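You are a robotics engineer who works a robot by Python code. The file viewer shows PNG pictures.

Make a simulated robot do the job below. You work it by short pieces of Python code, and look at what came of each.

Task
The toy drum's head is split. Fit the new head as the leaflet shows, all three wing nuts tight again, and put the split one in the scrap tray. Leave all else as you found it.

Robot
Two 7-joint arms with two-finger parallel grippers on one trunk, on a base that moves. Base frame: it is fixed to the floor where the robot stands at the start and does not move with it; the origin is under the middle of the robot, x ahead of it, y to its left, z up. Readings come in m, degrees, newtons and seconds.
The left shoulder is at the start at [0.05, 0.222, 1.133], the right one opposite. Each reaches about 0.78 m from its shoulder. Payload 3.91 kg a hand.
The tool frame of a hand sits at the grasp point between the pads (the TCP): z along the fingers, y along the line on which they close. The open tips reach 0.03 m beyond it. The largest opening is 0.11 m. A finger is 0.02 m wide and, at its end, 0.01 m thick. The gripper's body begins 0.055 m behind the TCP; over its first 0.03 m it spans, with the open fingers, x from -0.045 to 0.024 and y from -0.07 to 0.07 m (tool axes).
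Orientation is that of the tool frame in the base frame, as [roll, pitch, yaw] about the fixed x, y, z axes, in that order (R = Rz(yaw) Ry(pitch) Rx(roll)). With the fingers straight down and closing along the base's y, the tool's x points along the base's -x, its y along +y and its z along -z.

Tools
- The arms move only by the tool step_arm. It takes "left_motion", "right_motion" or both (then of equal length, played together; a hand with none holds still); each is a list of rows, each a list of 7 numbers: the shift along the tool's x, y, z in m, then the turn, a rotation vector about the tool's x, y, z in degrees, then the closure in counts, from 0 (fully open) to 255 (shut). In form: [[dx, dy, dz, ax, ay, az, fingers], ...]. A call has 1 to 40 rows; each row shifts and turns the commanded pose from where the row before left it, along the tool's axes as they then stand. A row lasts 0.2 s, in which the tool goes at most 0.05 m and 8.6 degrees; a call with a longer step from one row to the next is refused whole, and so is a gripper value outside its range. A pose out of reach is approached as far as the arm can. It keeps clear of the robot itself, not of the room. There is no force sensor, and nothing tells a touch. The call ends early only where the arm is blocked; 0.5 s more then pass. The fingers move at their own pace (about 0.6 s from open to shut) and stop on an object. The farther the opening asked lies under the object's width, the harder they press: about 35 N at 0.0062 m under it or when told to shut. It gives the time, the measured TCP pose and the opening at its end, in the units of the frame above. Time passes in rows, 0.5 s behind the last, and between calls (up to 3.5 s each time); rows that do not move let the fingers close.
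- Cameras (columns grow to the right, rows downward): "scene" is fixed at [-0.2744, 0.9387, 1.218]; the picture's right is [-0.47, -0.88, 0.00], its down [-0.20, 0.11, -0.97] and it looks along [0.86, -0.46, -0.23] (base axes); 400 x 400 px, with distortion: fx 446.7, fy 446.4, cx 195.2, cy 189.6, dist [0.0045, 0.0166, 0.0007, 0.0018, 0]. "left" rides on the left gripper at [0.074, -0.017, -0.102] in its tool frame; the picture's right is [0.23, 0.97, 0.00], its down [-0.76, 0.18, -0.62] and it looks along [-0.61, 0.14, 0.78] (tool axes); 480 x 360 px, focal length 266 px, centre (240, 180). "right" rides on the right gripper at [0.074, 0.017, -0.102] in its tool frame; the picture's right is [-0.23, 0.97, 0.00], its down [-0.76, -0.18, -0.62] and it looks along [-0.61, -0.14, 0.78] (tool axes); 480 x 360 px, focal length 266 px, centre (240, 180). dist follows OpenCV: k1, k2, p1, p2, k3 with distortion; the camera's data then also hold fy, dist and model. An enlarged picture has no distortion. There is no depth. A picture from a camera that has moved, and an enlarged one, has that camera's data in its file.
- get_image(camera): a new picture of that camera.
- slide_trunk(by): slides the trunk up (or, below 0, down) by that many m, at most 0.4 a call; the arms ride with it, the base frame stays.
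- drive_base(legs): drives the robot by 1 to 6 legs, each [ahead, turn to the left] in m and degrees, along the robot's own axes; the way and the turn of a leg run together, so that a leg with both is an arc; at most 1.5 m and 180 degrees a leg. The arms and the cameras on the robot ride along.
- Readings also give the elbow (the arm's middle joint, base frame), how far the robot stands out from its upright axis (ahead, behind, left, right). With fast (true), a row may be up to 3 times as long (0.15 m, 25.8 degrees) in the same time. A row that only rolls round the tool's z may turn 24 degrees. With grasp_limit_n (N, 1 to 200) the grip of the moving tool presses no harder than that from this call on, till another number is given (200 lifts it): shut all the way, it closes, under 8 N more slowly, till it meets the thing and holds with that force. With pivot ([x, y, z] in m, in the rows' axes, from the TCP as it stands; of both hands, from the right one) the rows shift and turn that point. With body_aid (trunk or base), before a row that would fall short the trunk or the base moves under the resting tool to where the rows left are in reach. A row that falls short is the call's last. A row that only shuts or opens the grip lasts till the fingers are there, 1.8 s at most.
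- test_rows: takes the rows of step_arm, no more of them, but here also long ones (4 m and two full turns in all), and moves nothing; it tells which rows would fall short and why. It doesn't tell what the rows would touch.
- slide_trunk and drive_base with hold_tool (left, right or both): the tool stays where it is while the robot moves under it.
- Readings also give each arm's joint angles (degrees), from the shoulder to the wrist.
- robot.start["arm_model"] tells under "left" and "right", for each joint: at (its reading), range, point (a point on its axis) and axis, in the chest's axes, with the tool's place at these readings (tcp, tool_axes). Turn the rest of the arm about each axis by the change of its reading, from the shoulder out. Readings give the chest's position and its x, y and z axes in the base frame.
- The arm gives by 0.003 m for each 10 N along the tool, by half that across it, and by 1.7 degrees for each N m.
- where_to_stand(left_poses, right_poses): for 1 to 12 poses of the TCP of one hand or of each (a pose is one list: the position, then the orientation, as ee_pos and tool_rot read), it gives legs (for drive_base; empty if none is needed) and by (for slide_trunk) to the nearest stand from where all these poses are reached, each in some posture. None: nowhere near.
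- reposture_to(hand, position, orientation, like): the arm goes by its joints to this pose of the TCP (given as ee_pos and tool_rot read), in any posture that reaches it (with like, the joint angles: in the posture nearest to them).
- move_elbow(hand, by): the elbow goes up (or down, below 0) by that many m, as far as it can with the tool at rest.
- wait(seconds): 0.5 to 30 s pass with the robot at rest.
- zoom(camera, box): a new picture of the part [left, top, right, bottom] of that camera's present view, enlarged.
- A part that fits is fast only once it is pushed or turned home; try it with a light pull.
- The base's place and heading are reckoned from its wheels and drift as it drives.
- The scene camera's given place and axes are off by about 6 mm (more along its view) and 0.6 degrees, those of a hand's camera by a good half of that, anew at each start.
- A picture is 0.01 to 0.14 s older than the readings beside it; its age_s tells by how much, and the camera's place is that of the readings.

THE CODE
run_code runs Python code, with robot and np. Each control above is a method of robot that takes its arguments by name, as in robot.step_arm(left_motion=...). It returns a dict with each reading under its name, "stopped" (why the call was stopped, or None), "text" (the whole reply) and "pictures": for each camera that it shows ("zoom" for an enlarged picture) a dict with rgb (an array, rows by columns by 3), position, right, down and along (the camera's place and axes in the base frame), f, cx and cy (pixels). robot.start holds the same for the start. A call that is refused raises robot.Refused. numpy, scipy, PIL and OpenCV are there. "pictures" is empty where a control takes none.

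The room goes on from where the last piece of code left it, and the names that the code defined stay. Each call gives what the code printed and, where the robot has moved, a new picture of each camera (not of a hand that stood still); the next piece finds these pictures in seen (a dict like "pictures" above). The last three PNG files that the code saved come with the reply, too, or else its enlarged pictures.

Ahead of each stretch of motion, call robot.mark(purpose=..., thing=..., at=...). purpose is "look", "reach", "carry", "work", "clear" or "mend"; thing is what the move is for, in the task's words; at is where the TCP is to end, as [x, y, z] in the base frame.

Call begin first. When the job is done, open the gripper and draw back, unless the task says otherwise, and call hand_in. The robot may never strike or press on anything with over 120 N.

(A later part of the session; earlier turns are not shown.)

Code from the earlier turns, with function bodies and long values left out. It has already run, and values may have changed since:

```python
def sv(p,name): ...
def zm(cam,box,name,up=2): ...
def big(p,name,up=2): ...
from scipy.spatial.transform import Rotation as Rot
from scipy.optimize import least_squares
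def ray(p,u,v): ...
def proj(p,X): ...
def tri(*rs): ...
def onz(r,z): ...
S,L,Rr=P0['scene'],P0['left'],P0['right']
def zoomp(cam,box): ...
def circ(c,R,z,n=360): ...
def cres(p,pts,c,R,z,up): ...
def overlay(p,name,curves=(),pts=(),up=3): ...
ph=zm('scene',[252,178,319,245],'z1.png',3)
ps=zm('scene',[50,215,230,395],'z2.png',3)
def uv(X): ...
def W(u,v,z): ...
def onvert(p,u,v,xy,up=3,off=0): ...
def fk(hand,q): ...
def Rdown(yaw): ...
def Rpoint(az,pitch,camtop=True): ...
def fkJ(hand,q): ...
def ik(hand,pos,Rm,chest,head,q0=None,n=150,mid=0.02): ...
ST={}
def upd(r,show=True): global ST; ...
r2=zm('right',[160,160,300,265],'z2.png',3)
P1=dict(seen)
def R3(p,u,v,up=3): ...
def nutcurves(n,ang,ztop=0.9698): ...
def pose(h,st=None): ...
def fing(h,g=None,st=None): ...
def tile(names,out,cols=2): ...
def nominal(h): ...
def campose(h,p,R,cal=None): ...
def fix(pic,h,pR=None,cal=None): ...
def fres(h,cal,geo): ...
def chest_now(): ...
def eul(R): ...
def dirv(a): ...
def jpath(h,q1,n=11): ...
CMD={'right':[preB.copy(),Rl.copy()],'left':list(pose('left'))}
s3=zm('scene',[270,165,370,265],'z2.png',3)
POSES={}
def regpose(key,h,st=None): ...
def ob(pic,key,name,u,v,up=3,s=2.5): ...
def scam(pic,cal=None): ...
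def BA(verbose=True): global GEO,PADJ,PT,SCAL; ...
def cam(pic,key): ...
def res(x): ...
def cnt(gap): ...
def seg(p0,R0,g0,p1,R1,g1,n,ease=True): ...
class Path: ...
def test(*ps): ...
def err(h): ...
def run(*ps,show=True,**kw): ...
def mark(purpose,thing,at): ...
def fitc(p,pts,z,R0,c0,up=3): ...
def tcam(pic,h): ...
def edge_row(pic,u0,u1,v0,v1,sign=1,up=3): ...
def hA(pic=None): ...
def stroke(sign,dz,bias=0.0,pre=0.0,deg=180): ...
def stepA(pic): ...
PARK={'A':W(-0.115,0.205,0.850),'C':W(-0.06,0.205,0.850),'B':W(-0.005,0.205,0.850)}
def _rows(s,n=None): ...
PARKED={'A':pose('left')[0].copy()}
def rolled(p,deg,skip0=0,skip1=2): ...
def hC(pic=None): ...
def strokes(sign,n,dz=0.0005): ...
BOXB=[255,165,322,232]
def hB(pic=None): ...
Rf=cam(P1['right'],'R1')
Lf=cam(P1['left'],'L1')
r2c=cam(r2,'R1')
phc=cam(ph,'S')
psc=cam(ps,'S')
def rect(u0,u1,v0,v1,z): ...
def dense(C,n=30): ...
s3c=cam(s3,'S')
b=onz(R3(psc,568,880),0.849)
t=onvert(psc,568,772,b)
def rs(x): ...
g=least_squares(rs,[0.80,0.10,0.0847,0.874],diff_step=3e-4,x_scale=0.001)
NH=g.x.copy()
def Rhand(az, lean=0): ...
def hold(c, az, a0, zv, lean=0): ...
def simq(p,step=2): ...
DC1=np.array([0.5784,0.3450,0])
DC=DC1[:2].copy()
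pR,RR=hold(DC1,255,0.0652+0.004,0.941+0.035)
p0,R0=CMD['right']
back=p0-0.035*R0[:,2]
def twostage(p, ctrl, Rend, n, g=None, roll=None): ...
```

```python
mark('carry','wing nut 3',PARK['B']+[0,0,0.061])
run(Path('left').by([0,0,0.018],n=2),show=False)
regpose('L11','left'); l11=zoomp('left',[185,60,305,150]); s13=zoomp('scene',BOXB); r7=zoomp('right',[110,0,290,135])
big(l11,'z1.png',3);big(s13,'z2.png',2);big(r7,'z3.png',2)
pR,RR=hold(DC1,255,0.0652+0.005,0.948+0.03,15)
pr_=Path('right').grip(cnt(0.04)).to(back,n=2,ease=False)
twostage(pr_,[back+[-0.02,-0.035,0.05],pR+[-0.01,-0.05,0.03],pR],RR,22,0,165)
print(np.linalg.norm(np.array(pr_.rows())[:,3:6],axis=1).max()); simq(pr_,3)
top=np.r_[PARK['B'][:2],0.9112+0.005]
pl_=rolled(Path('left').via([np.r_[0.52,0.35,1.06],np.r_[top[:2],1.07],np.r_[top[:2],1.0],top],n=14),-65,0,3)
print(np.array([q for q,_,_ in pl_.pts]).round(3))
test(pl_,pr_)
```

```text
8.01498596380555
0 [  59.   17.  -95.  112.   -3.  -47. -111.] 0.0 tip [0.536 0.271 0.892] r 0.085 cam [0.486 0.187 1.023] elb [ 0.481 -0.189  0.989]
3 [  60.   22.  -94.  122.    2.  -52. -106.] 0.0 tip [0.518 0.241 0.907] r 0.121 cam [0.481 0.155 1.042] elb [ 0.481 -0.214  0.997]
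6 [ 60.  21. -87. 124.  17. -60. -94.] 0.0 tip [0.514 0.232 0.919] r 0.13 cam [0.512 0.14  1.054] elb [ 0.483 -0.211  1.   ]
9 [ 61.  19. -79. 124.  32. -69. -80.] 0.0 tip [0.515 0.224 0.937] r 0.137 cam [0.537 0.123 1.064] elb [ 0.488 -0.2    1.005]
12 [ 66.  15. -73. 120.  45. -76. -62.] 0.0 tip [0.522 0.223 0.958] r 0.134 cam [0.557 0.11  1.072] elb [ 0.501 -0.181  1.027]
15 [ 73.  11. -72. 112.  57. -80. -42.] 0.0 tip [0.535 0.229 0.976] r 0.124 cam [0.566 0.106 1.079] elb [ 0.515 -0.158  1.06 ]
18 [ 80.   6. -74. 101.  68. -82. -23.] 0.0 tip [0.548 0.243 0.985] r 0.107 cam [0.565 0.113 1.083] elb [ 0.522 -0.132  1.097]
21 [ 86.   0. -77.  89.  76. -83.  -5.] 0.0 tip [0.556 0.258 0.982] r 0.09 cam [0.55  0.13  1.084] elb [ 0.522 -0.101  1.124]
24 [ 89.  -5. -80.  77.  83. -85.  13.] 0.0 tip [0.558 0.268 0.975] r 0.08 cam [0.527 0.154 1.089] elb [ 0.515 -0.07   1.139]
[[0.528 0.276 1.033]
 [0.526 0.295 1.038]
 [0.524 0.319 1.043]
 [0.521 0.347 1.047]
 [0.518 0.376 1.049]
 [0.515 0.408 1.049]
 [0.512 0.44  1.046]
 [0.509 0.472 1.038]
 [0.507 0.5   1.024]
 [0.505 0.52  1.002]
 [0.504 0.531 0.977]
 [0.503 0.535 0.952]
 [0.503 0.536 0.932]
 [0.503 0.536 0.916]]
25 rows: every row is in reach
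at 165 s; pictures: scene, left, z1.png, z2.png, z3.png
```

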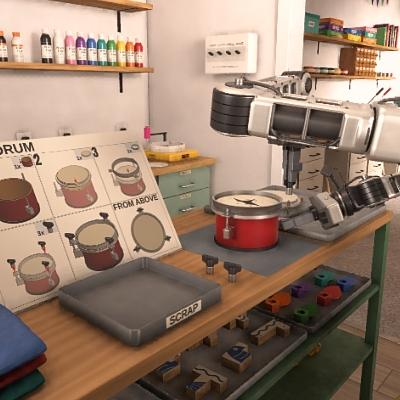

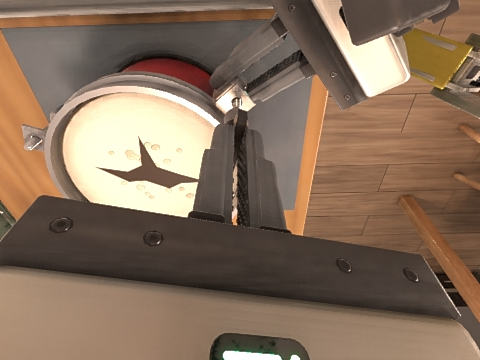

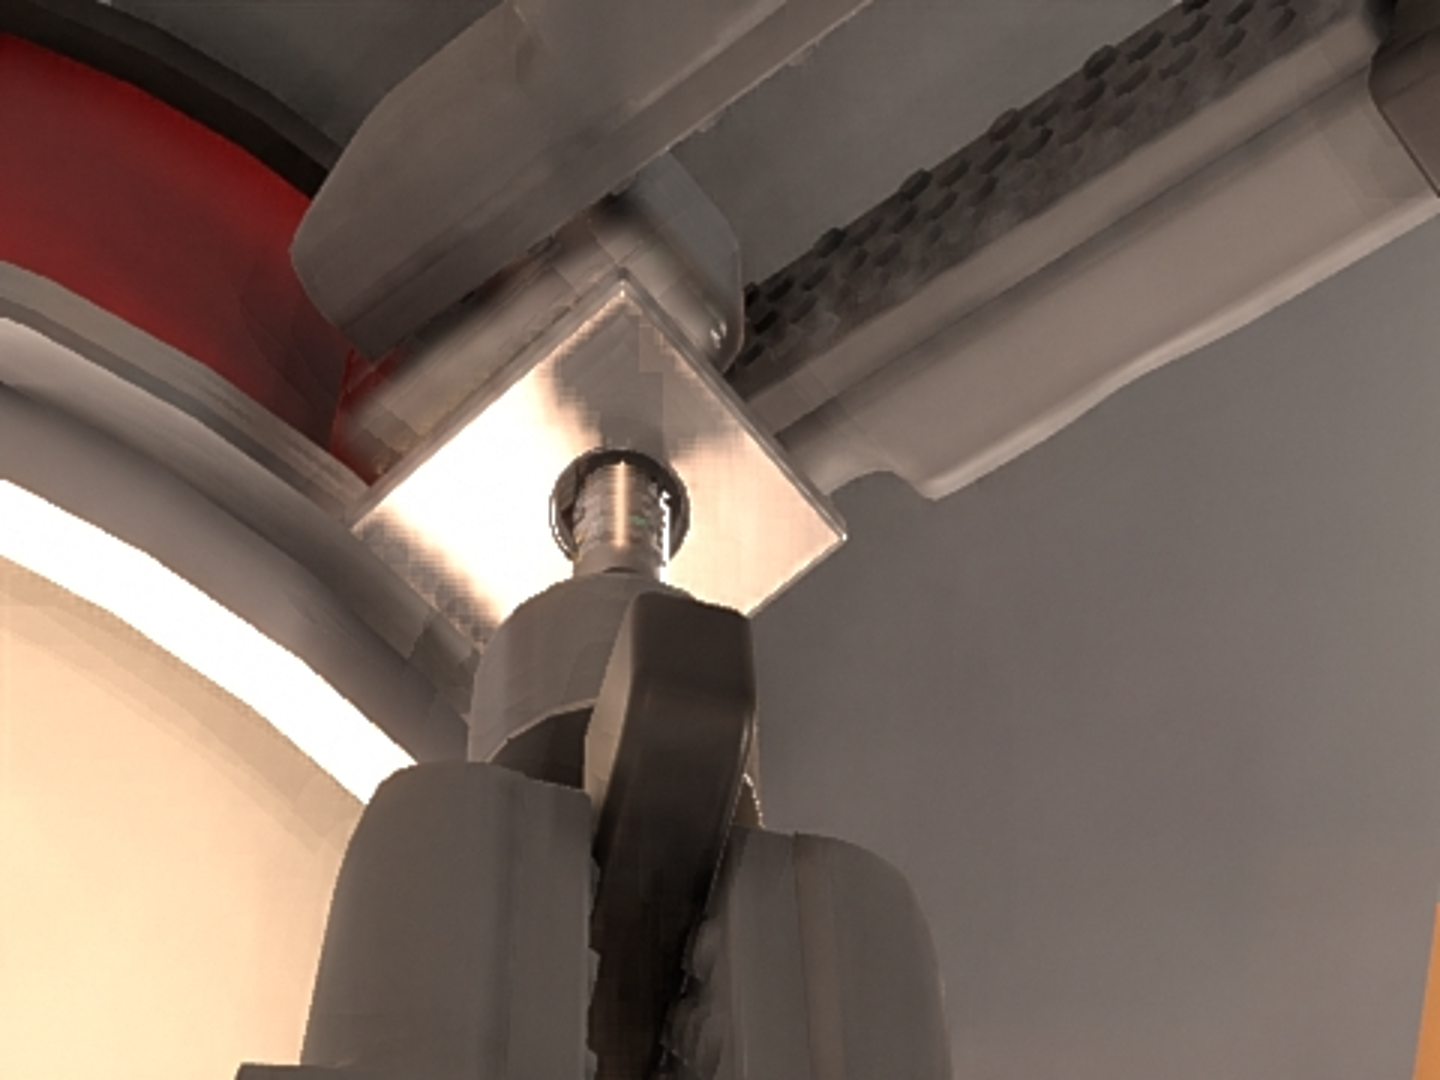

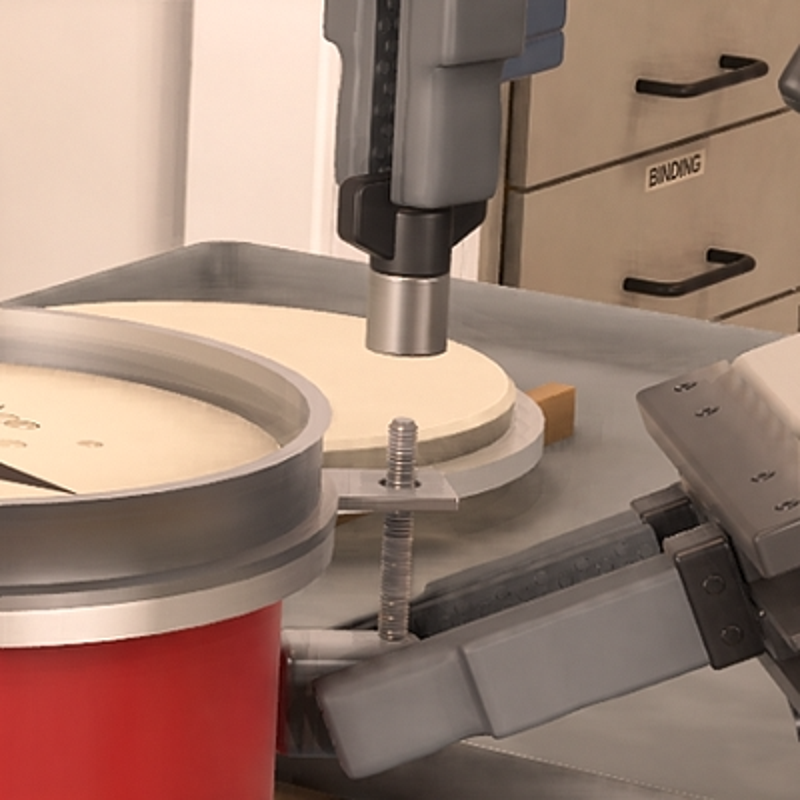

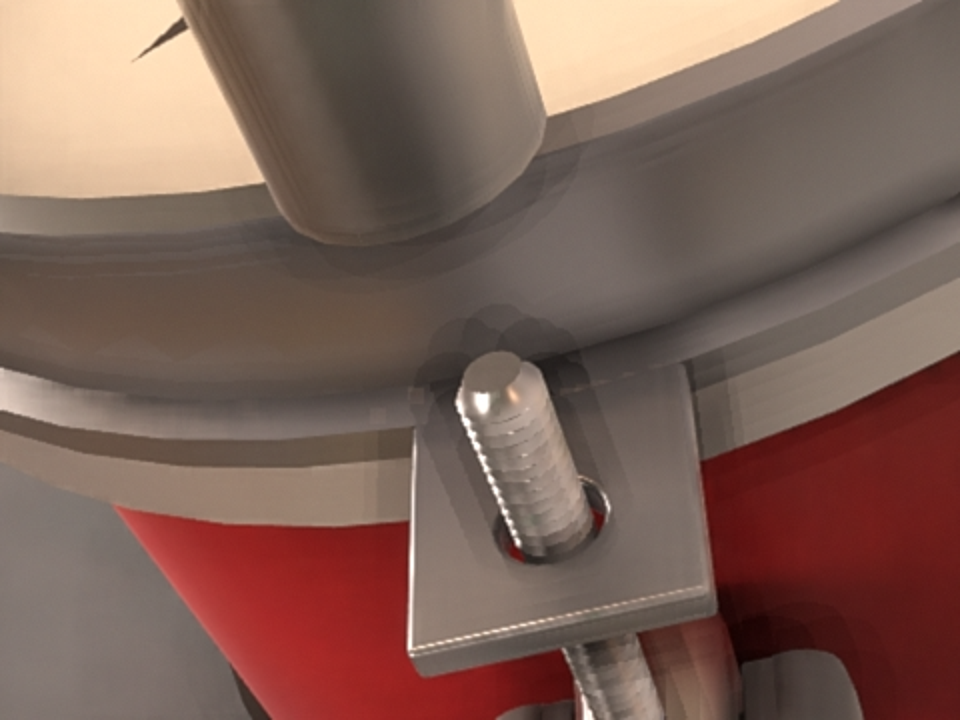

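```python
def handpts(x,R,g,body=True):
    gap=0.11*(1-g/255); P=[]
    for s in (1,-1):
        for a in (-0.01,0,0.01):
            for z in np.arange(-0.055,0.0301,0.005):
                for t in (0,0.01 if z>0 else 0.016): P.append([a,s*(gap/2+t),z])
    if body:
        for a in np.linspace(-0.045,0.024,6):
            for b in np.linspace(-0.072,0.072,11):
                for z in (-0.055,-0.085,-0.11): P.append([a,b,z])
        for a in (0.07,0.1):
            for b in (-0.035,0.035):
                for z in (-0.095,-0.13): P.append([a,b,z])
    return x+np.array(P)@R.T
def cyl(P,c,R,z0,z1):
    dr=np.maximum(np.linalg.norm(P[:,:2]-np.array(c)[:2],axis=1)-R,0); dz=np.maximum(np.maximum(z0-P[:,2],P[:,2]-z1),0); return np.hypot(dr,dz).min()
def clear(p,ztop=0.956,extra=()):
    out=[]
    for x,R,g in p.pts:
        P=handpts(x,R,g); d=[cyl(P,DC,0.085,0.85,ztop)]+[cyl(P,DC1+0.098*dirv(a),0.014,0.93,0.94) for a in (0,120,240)]+[cyl(P,DC1+0.098*dirv(a),0.003,0.9,0.953) for a in (0,120,240)]+[cyl(P,*e) for e in extra]
        out.append(int(min(d)*1000))
    return out
print(clear(pr_)); print(clear(pl_))
if min(clear(pr_)[3:])>=8:
    run(pl_,pr_)
    BOXP=[160,210,227,277]; a=zoomp('scene',BOXP); big(a,'z2.png',2)
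```

```text
[0, 14, 19, 16, 14, 13, 12, 12, 15, 18, 21, 24, 29, 35, 41, 43, 41, 38, 37, 33, 30, 28, 27, 24, 22]
[46, 51, 56, 60, 62, 62, 62, 62, 70, 74, 78, 61, 45, 35]
t 170.5 trunk 1.1338
  left [0.5026, 0.5351, 0.9163] [179.8, 0.1, -149.8] gap 0.0047 err [-0.8 -0.6  0.1] [ 0.2  0.  -0.1] q [82.3, 80.3, -86.6, 100.9, 87.8, -86.3, 45.2]
  right [0.556, 0.2602, 1.0043] [180.0, 14.8, -105.0] gap 0.1098 err [ 0.3 -0.2 -0.1] [-0.2  0.1 -0. ] q [77.6, -10.0, -64.3, 76.4, 67.5, -98.6, 9.4]
at 170 s; pictures: scene, right, left, z2.png
```

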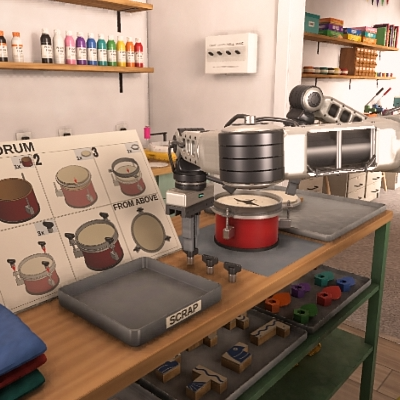

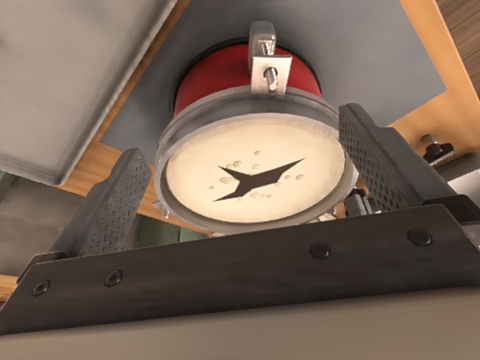

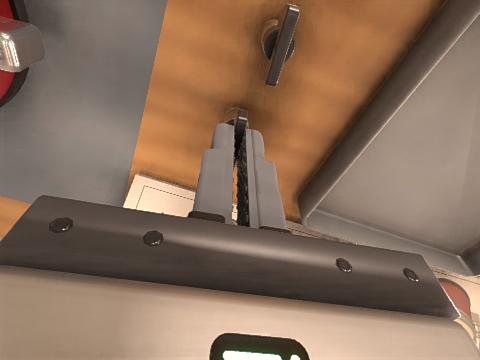

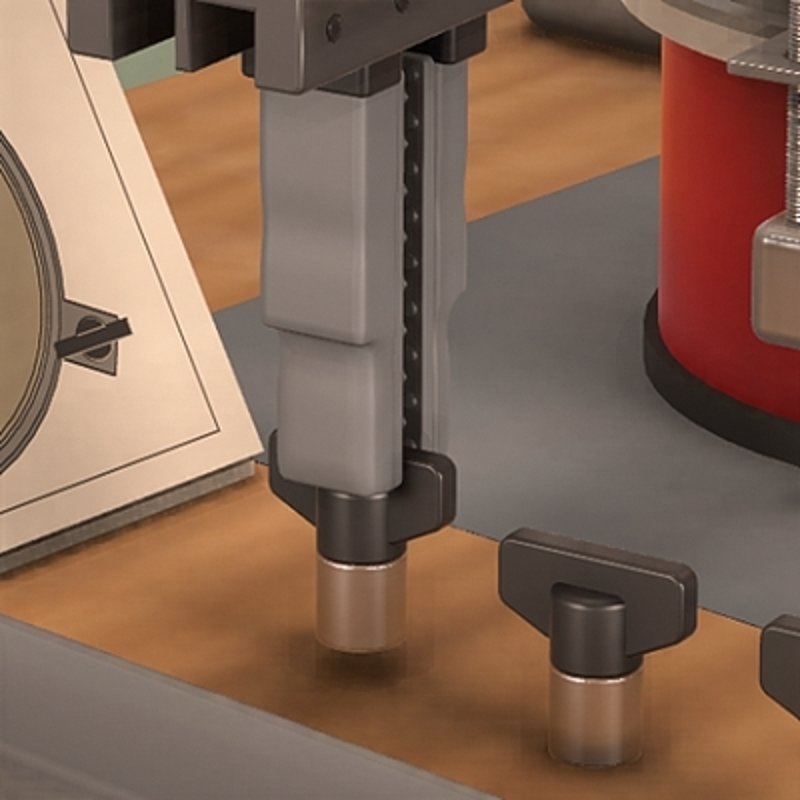

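```python
regpose('R12','right'); r12=zoomp('right',[130,10,390,240])
run(Path('left').by([0,0,-0.0065],n=2))
b=zoomp('scene',BOXP)
big(a,'a.jpg',2);big(b,'b.jpg',2);tile(['a.jpg','b.jpg'],'z1.png'); big(r12,'z2.png',3)
```

```text
t 171.2 trunk 1.1338
  left [0.5046, 0.5343, 0.911] [179.8, 0.1, -149.8] gap 0.0047 err [ 1.2 -1.4  1.3] [ 0.2  0.  -0.1] q [81.7, 80.2, -86.8, 100.8, 87.5, -85.4, 45.2]
  right [0.5563, 0.2599, 1.0045] [180.0, 14.8, -105.0] gap 0.1098 err [ 0.6 -0.5  0.1] [-0.2  0.1 -0. ] q [77.6, -10.0, -64.3, 76.4, 67.4, -98.7, 9.4]
at 171 s; pictures: scene, left, z1.png, z2.png
```

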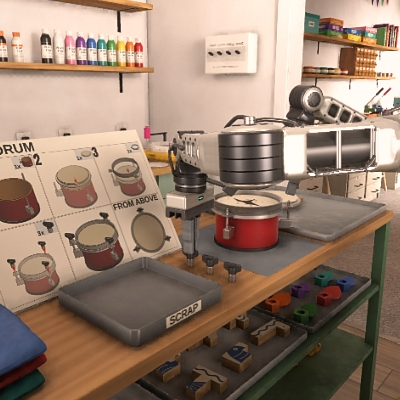

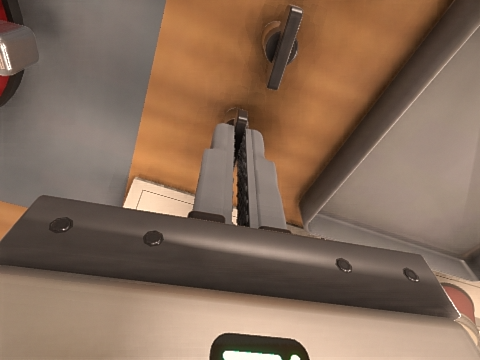

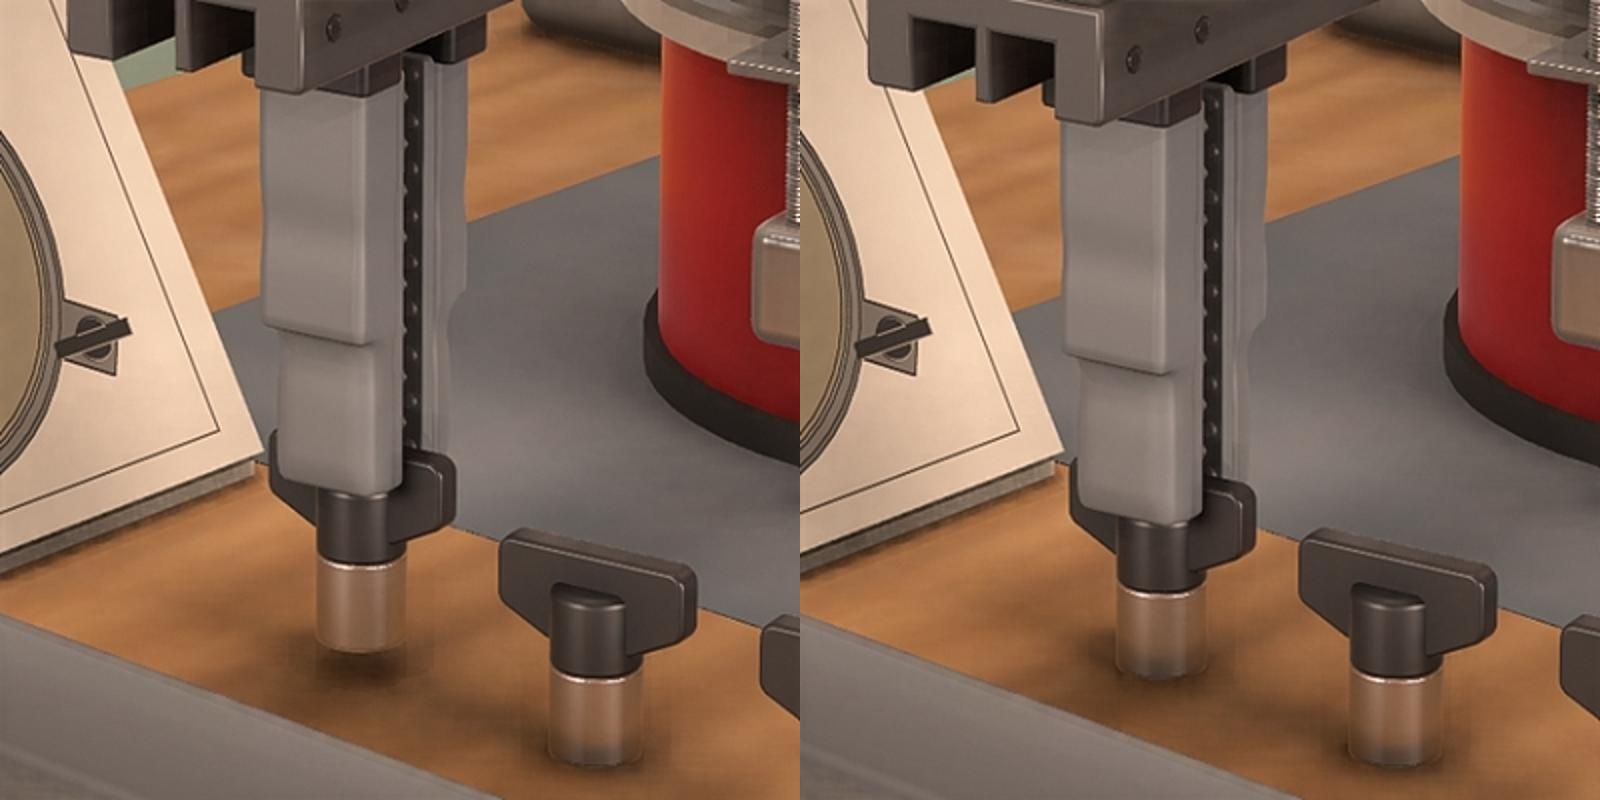

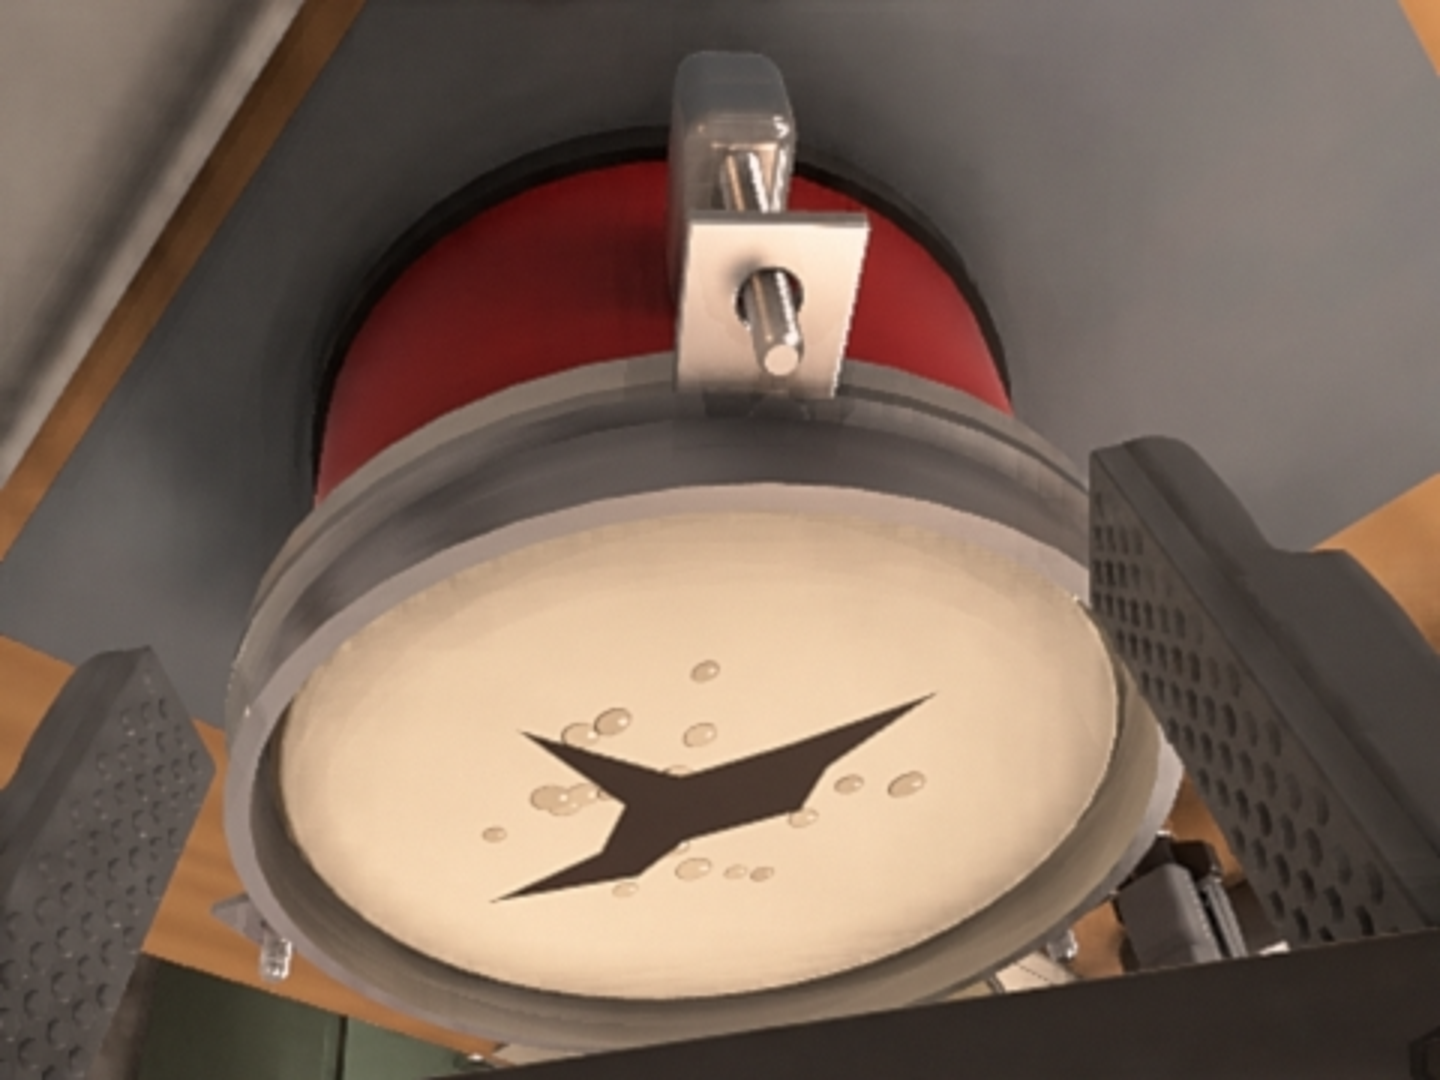

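```python
PARKED['B']=pose('left')[0].copy()
r12c=fix(r12,'right',POSES['R12'][1:])
hp=[(770,483),(600,497),(400,580),(270,700),(224,830),(290,950),(450,1025),(950,512),(1080,570),(1183,770),(1110,890)]
g=least_squares(lambda x:np.array(cres(r12c,hp,x[:2],0.0822,x[2],3)),[0.578,0.345,0.9555],x_scale=0.001,diff_step=3e-4);print(g.x,g.fun.round(0))
mark('clear','wing nut 3',CMD['left'][0]+[0,0,0.03])
run(Path('left').grip(cnt(0.03)).by([0,0,0.03],n=2,ease=False),show=False)
regpose('LpB','left'); lpB=zoomp('left',[195,70,285,160])
pL,RL=hold(DC1,105,0.0652+0.0005,0.948,15); pR,RR=hold(DC1,255,0.0652+0.0005,0.948,15)
mark('reach','hoop',pL)
pl_=Path('left'); out=dirv(105)
twostage(pl_,[pl_.p+[0,0,0.07],pL+0.03*out+[0,0,0.07],pL+0.008*out+[0,0,0.03],pL],RL,17,0,105)
# finish the turn before the last rows
N=len(pl_.pts); Rs=[pl_.pts[min(N-1,int(round((i+1)*N/(N-3)))-1)][1] for i in range(N)]
R0=CMD['left'][1]; Qz=lambda a: Rot.from_euler('z',a,degrees=True).as_matrix(); rv=Rot.from_matrix(RL@(R0@Qz(105)).T).as_rotvec()
pl_.pts=[(x,Rot.from_rotvec(rv*s).as_matrix()@R0@Qz(105*s),pl_.pts[0][2]*0+cnt(0.03)*(1-min(1,s*1.3))) for (x,_,_),s in zip(pl_.pts,np.clip(np.arange(1,N+1)/(N-3),0,1))]
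pr_=Path('right').grip(0,13).to(pR,RR,n=4)
print(clear(pl_),np.linalg.norm(np.array(pl_.rows())[:,3:6],axis=1).max());simq(pl_,4);test(pl_,pr_)
```

```text
[0.5795 0.3444 0.9563] [3. 6. 3. 8. 4. 5. 4. 2. 3. 2. 2.]
[59, 57, 52, 43, 37, 36, 35, 37, 39, 41, 38, 32, 24, 15, 7, 2, 0] 7.67984374841051
0 [ 83.  80. -81. 100.  90. -91.  37.] 0.0 tip [0.504 0.535 0.916] r 0.204 cam [0.425 0.504 1.056] elb [0.218 0.59  1.128]
4 [ 81.  79. -73.  99.  94. -96.   7.] 0.0 tip [0.511 0.52  0.953] r 0.187 cam [0.424 0.543 1.089] elb [0.225 0.589 1.128]
8 [ 82.  74. -68.  98.  98. -99. -18.] 0.0 tip [0.532 0.48  0.983] r 0.143 cam [0.459 0.553 1.11 ] elb [0.251 0.583 1.128]
12 [ 81.  69. -68.  99. 100. -95. -43.] 0.0 tip [0.553 0.434 0.975] r 0.093 cam [0.513 0.543 1.091] elb [0.274 0.577 1.121]
16 [ 76.  68. -68. 100.  98. -90. -49.] 0.0 tip [0.559 0.418 0.945] r 0.075 cam [0.528 0.532 1.059] elb [0.278 0.574 1.11 ]
17 rows: every row is in reach
at 172 s; pictures: scene, left, 178_zoom.png
```

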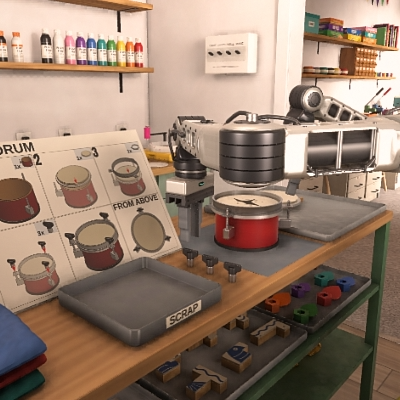

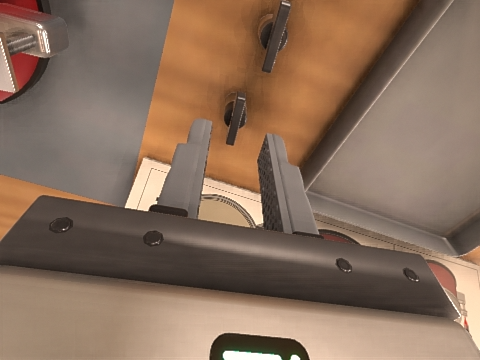

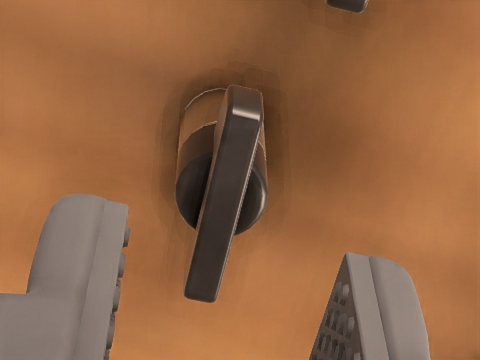

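```python
run(pl_,pr_)
regpose('R13','right');regpose('L13','left'); r13=zm('right',[90,20,390,245],'z1.png',3); l13=zm('left',[90,20,390,245],'z2.png',3); s14=zm('scene',[195,160,305,270],'z3.png',3)
```

```text
t 176.4 trunk 1.1361
  left [0.5571, 0.4247, 0.9743] [179.7, 15.0, 104.9] gap 0.1098 err [ 0.2 -0.6 -0.1] [ 0.1 -0.3 -0. ] q [85.0, 69.5, -79.8, 100.7, 100.6, -85.8, -49.6]
  right [0.5587, 0.2647, 0.9739] [180.0, 14.8, -105.0] gap 0.1098 err [ 1.8 -0.  -0.5] [-0.2  0.1 -0. ] q [74.4, -9.9, -66.7, 75.9, 65.0, -95.6, 8.6]
at 176 s; pictures: scene, right, left, z1.png, z2.png, z3.png
```

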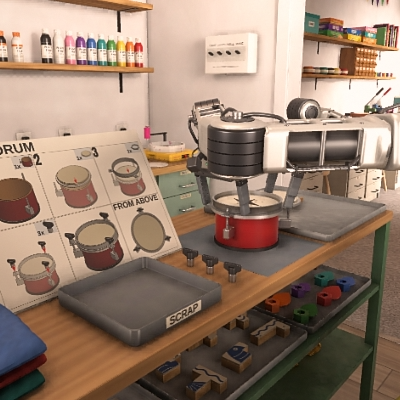

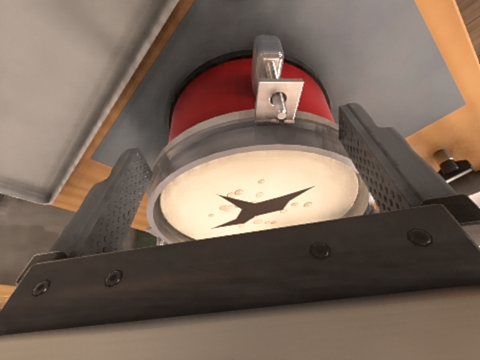

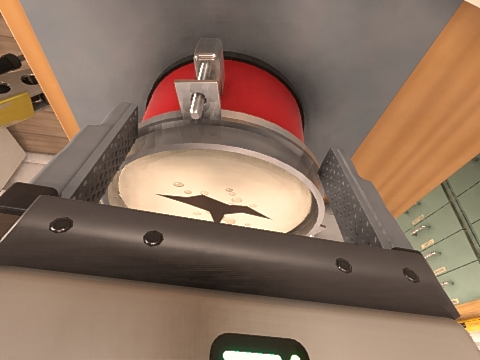

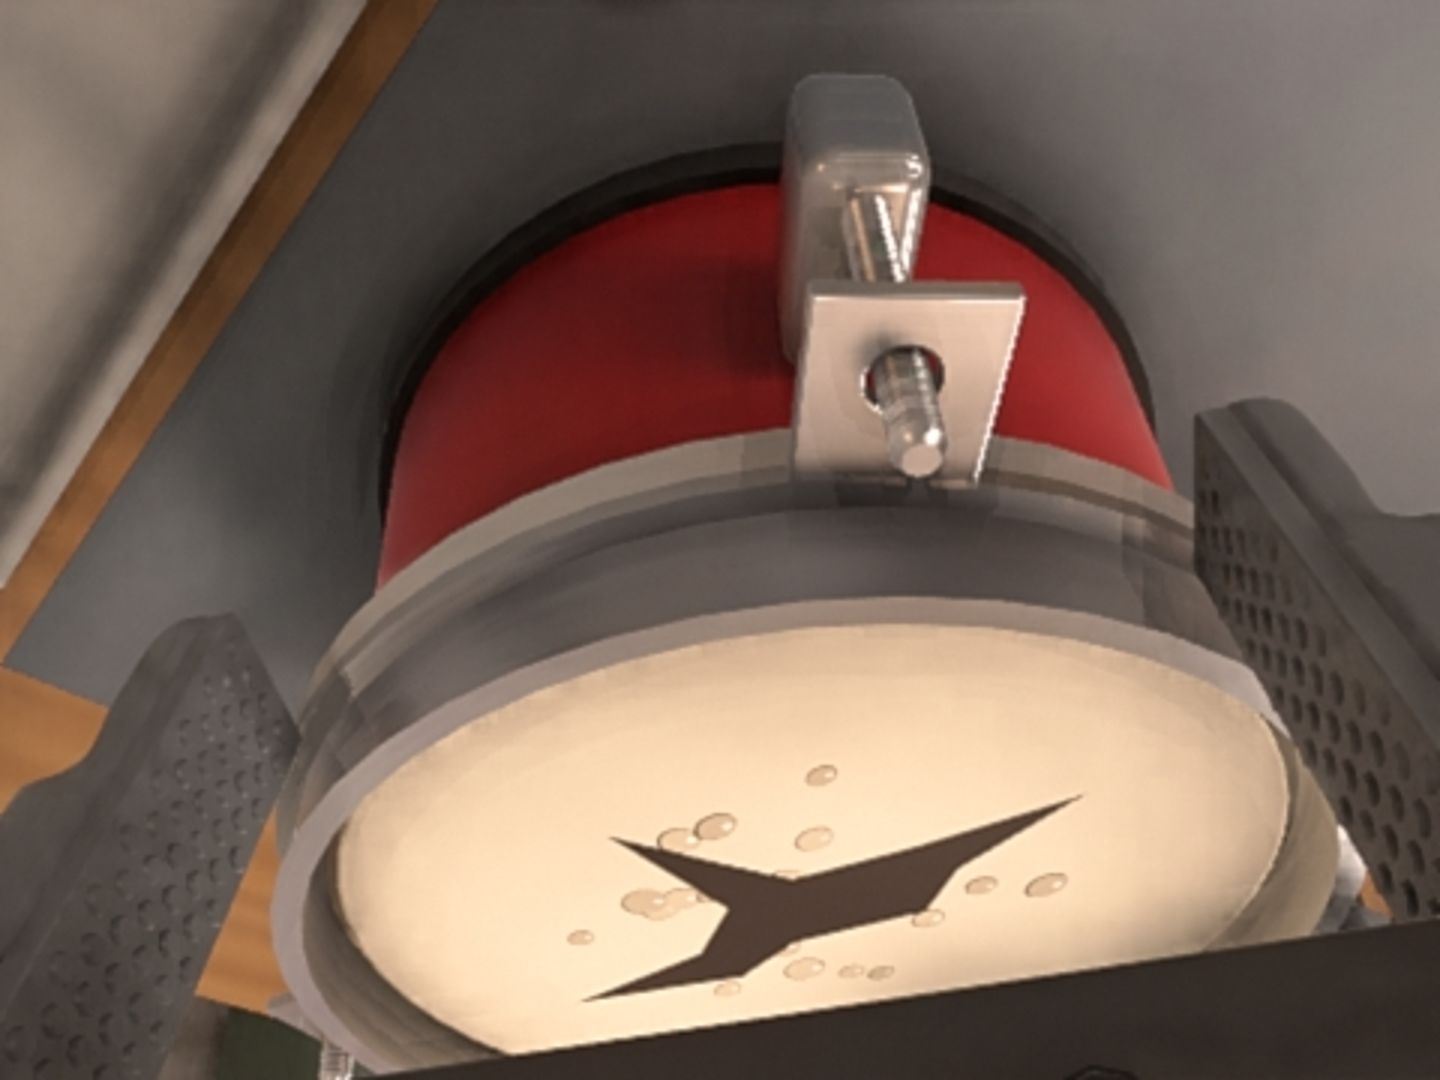

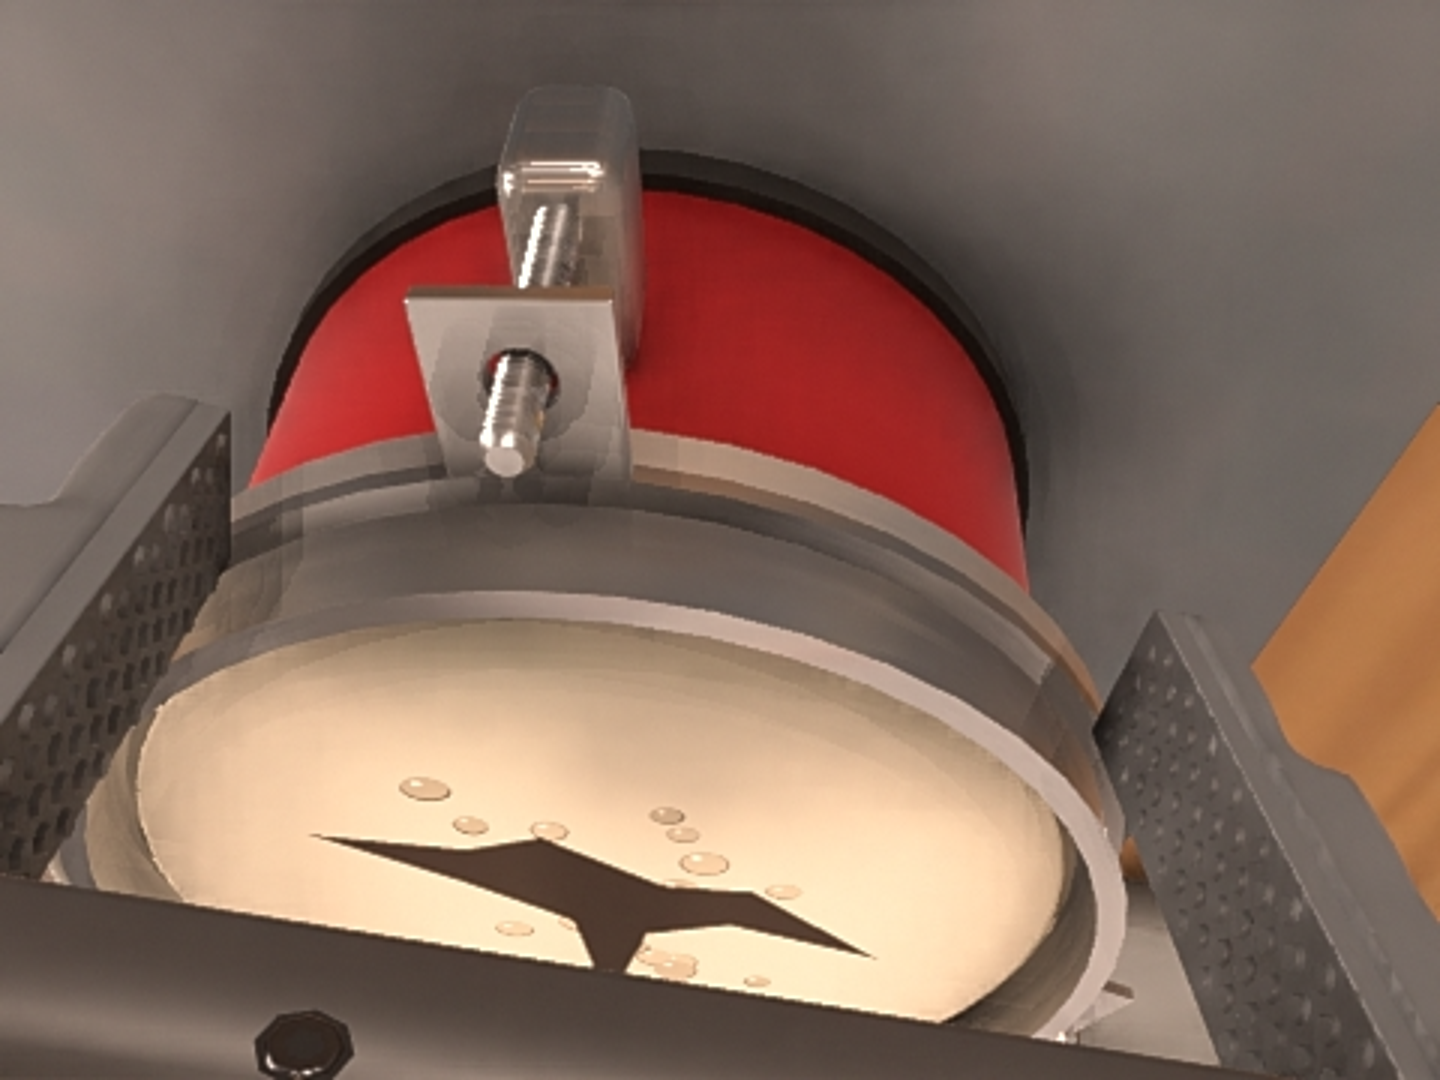

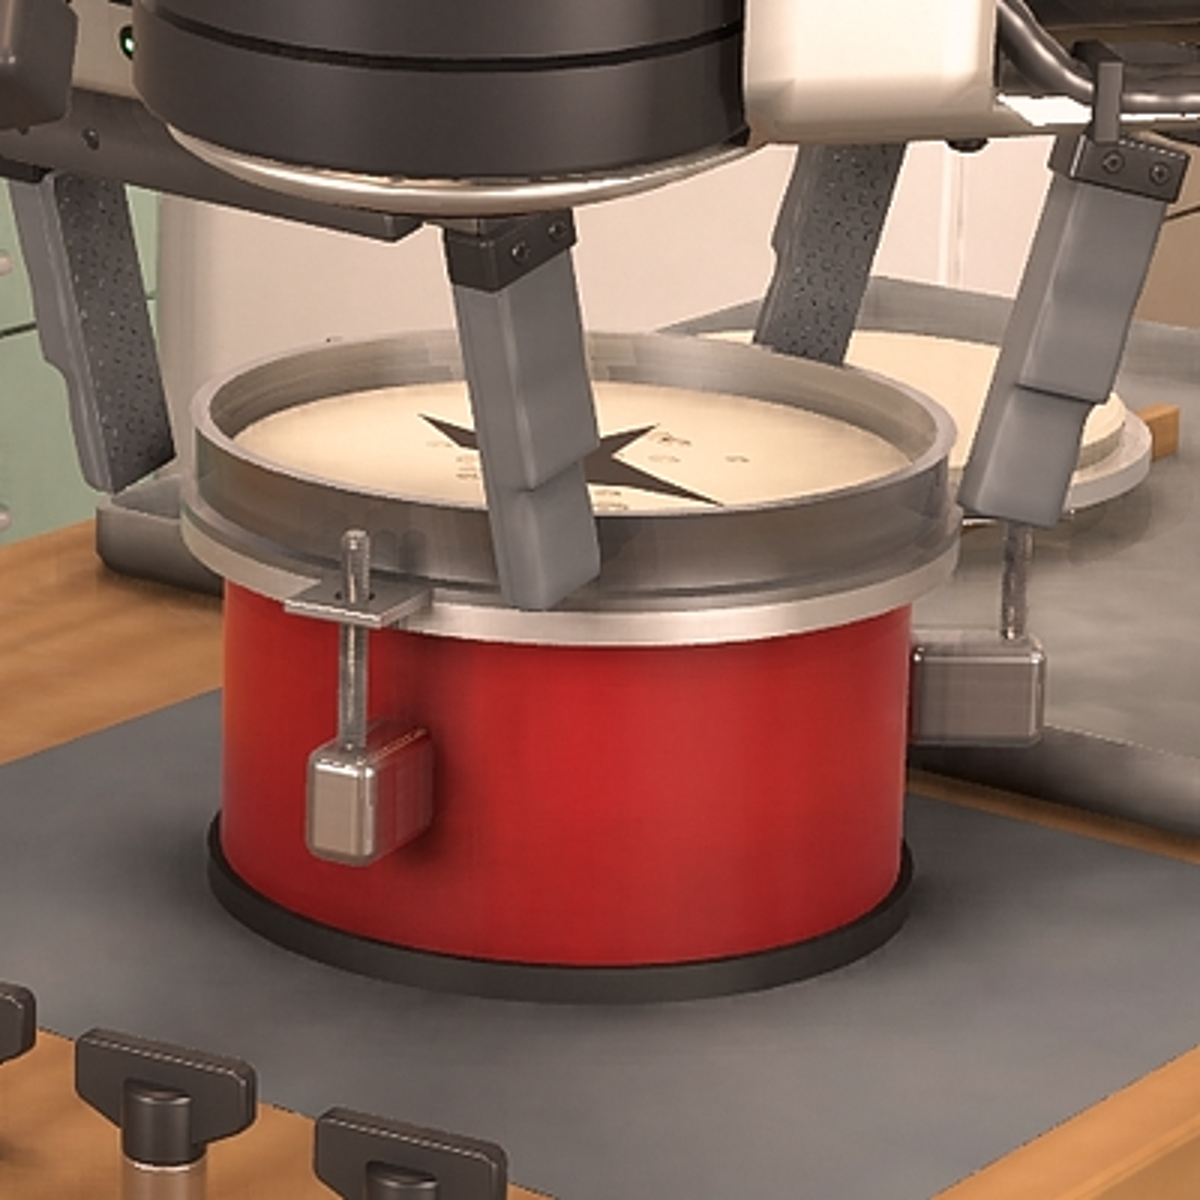

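```python
mark('carry','hoop',W(-0.082,-0.31,0.89))
G=cnt(0.092)
run(Path('left').grip(G,3),Path('right').grip(G,3),grasp_limit_n=12)
s15=zm('scene',[195,160,305,270],'z3.png',3)
```

```text
t 178.1 trunk 1.1361
  left [0.5561, 0.4252, 0.9736] [179.8, 14.9, 105.1] gap 0.0926 err [-0.8 -0.1 -0.8] [ 0.1 -0.2  0.2] q [85.0, 69.6, -79.8, 100.7, 100.4, -85.8, -49.7]
  right [0.5552, 0.2636, 0.9734] [-179.9, 14.5, -104.9] gap 0.0918 err [-1.7 -1.1 -1. ] [-0.5  0.   0.1] q [74.4, -9.8, -66.7, 75.9, 65.0, -95.8, 8.6]
at 178 s; pictures: scene, right, left, z3.png
```

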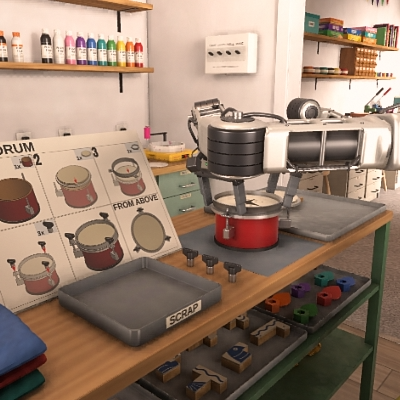

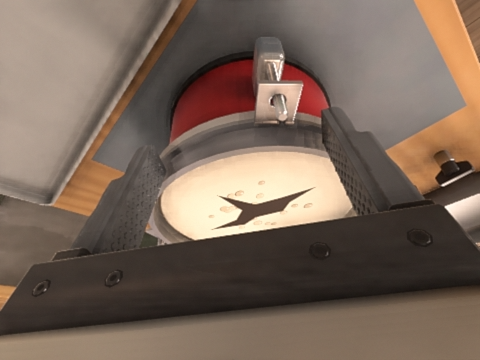

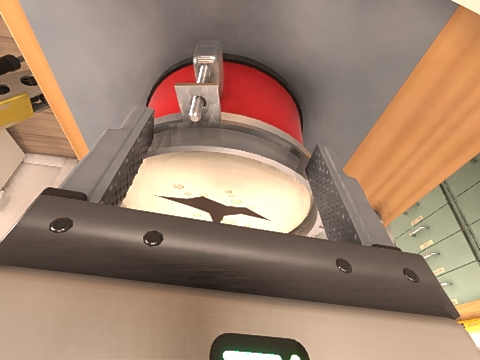

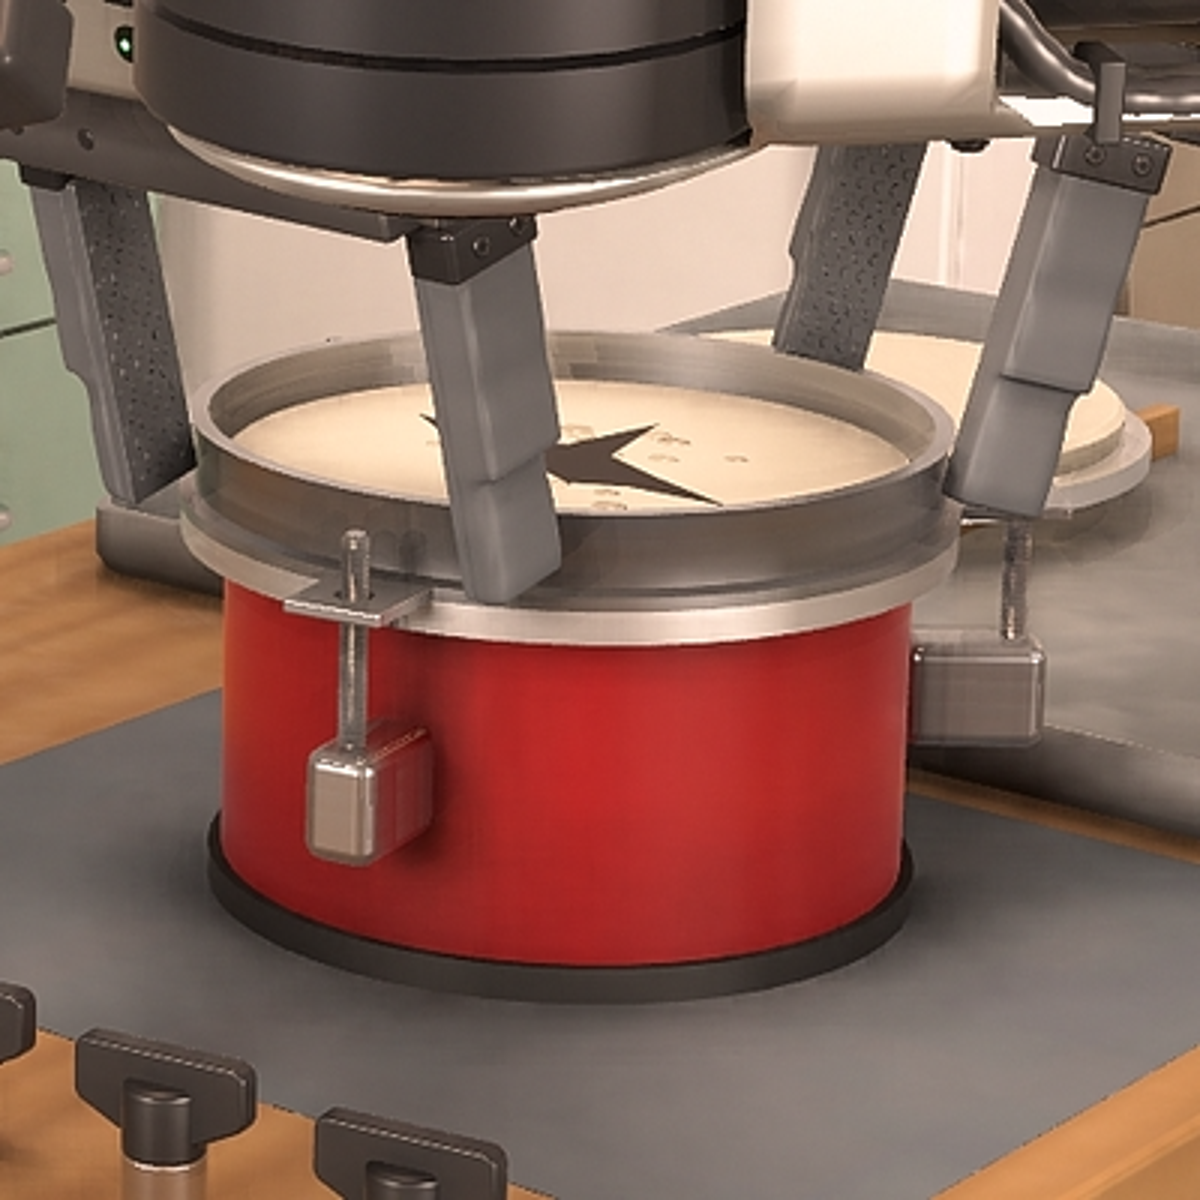

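```python
G=cnt(0.085)
run(Path('left').grip(G,2),Path('right').grip(G,2))
r14=zoomp('right',[90,20,390,245]); l14=zoomp('left',[90,20,390,245])
run(Path('left').by([0,0,0.008],n=2),Path('right').by([0,0,0.008],n=2))
s15=zm('scene',[195,160,305,270],'z3.png',3); r15=zm('right',[90,20,390,245],'z1.png',2); l15=zm('left',[90,20,390,245],'z2.png',2)
```

```text
t 179.1 trunk 1.1361
  left [0.5574, 0.4286, 0.9735] [179.9, 14.6, 105.2] gap 0.0858 err [ 0.5  3.3 -0.9] [0.4 0.  0.2] q [85.1, 69.4, -79.8, 100.1, 100.4, -86.3, -49.9]
  right [0.5571, 0.2621, 0.9745] [-179.9, 14.4, -104.9] gap 0.0853 err [ 0.2 -2.6  0.1] [-0.6  0.1  0.1] q [74.4, -9.6, -66.7, 76.2, 65.1, -96.0, 8.7]
t 180.0 trunk 1.1361
  left [0.5572, 0.4281, 0.9807] [-180.0, 14.5, 105.2] gap 0.0854 err [ 0.3  2.8 -1.7] [0.5 0.1 0.2] q [85.8, 69.3, -79.2, 100.0, 100.8, -87.6, -49.6]
  right [0.5579, 0.2611, 0.9808] [-179.9, 14.3, -105.0] gap 0.0853 err [ 1.  -3.6 -1.6] [-0.7  0.1 -0. ] q [75.1, -9.9, -66.1, 76.1, 65.6, -96.9, 8.8]
at 180 s; pictures: scene, right, left, z3.png, z1.png, z2.png
```

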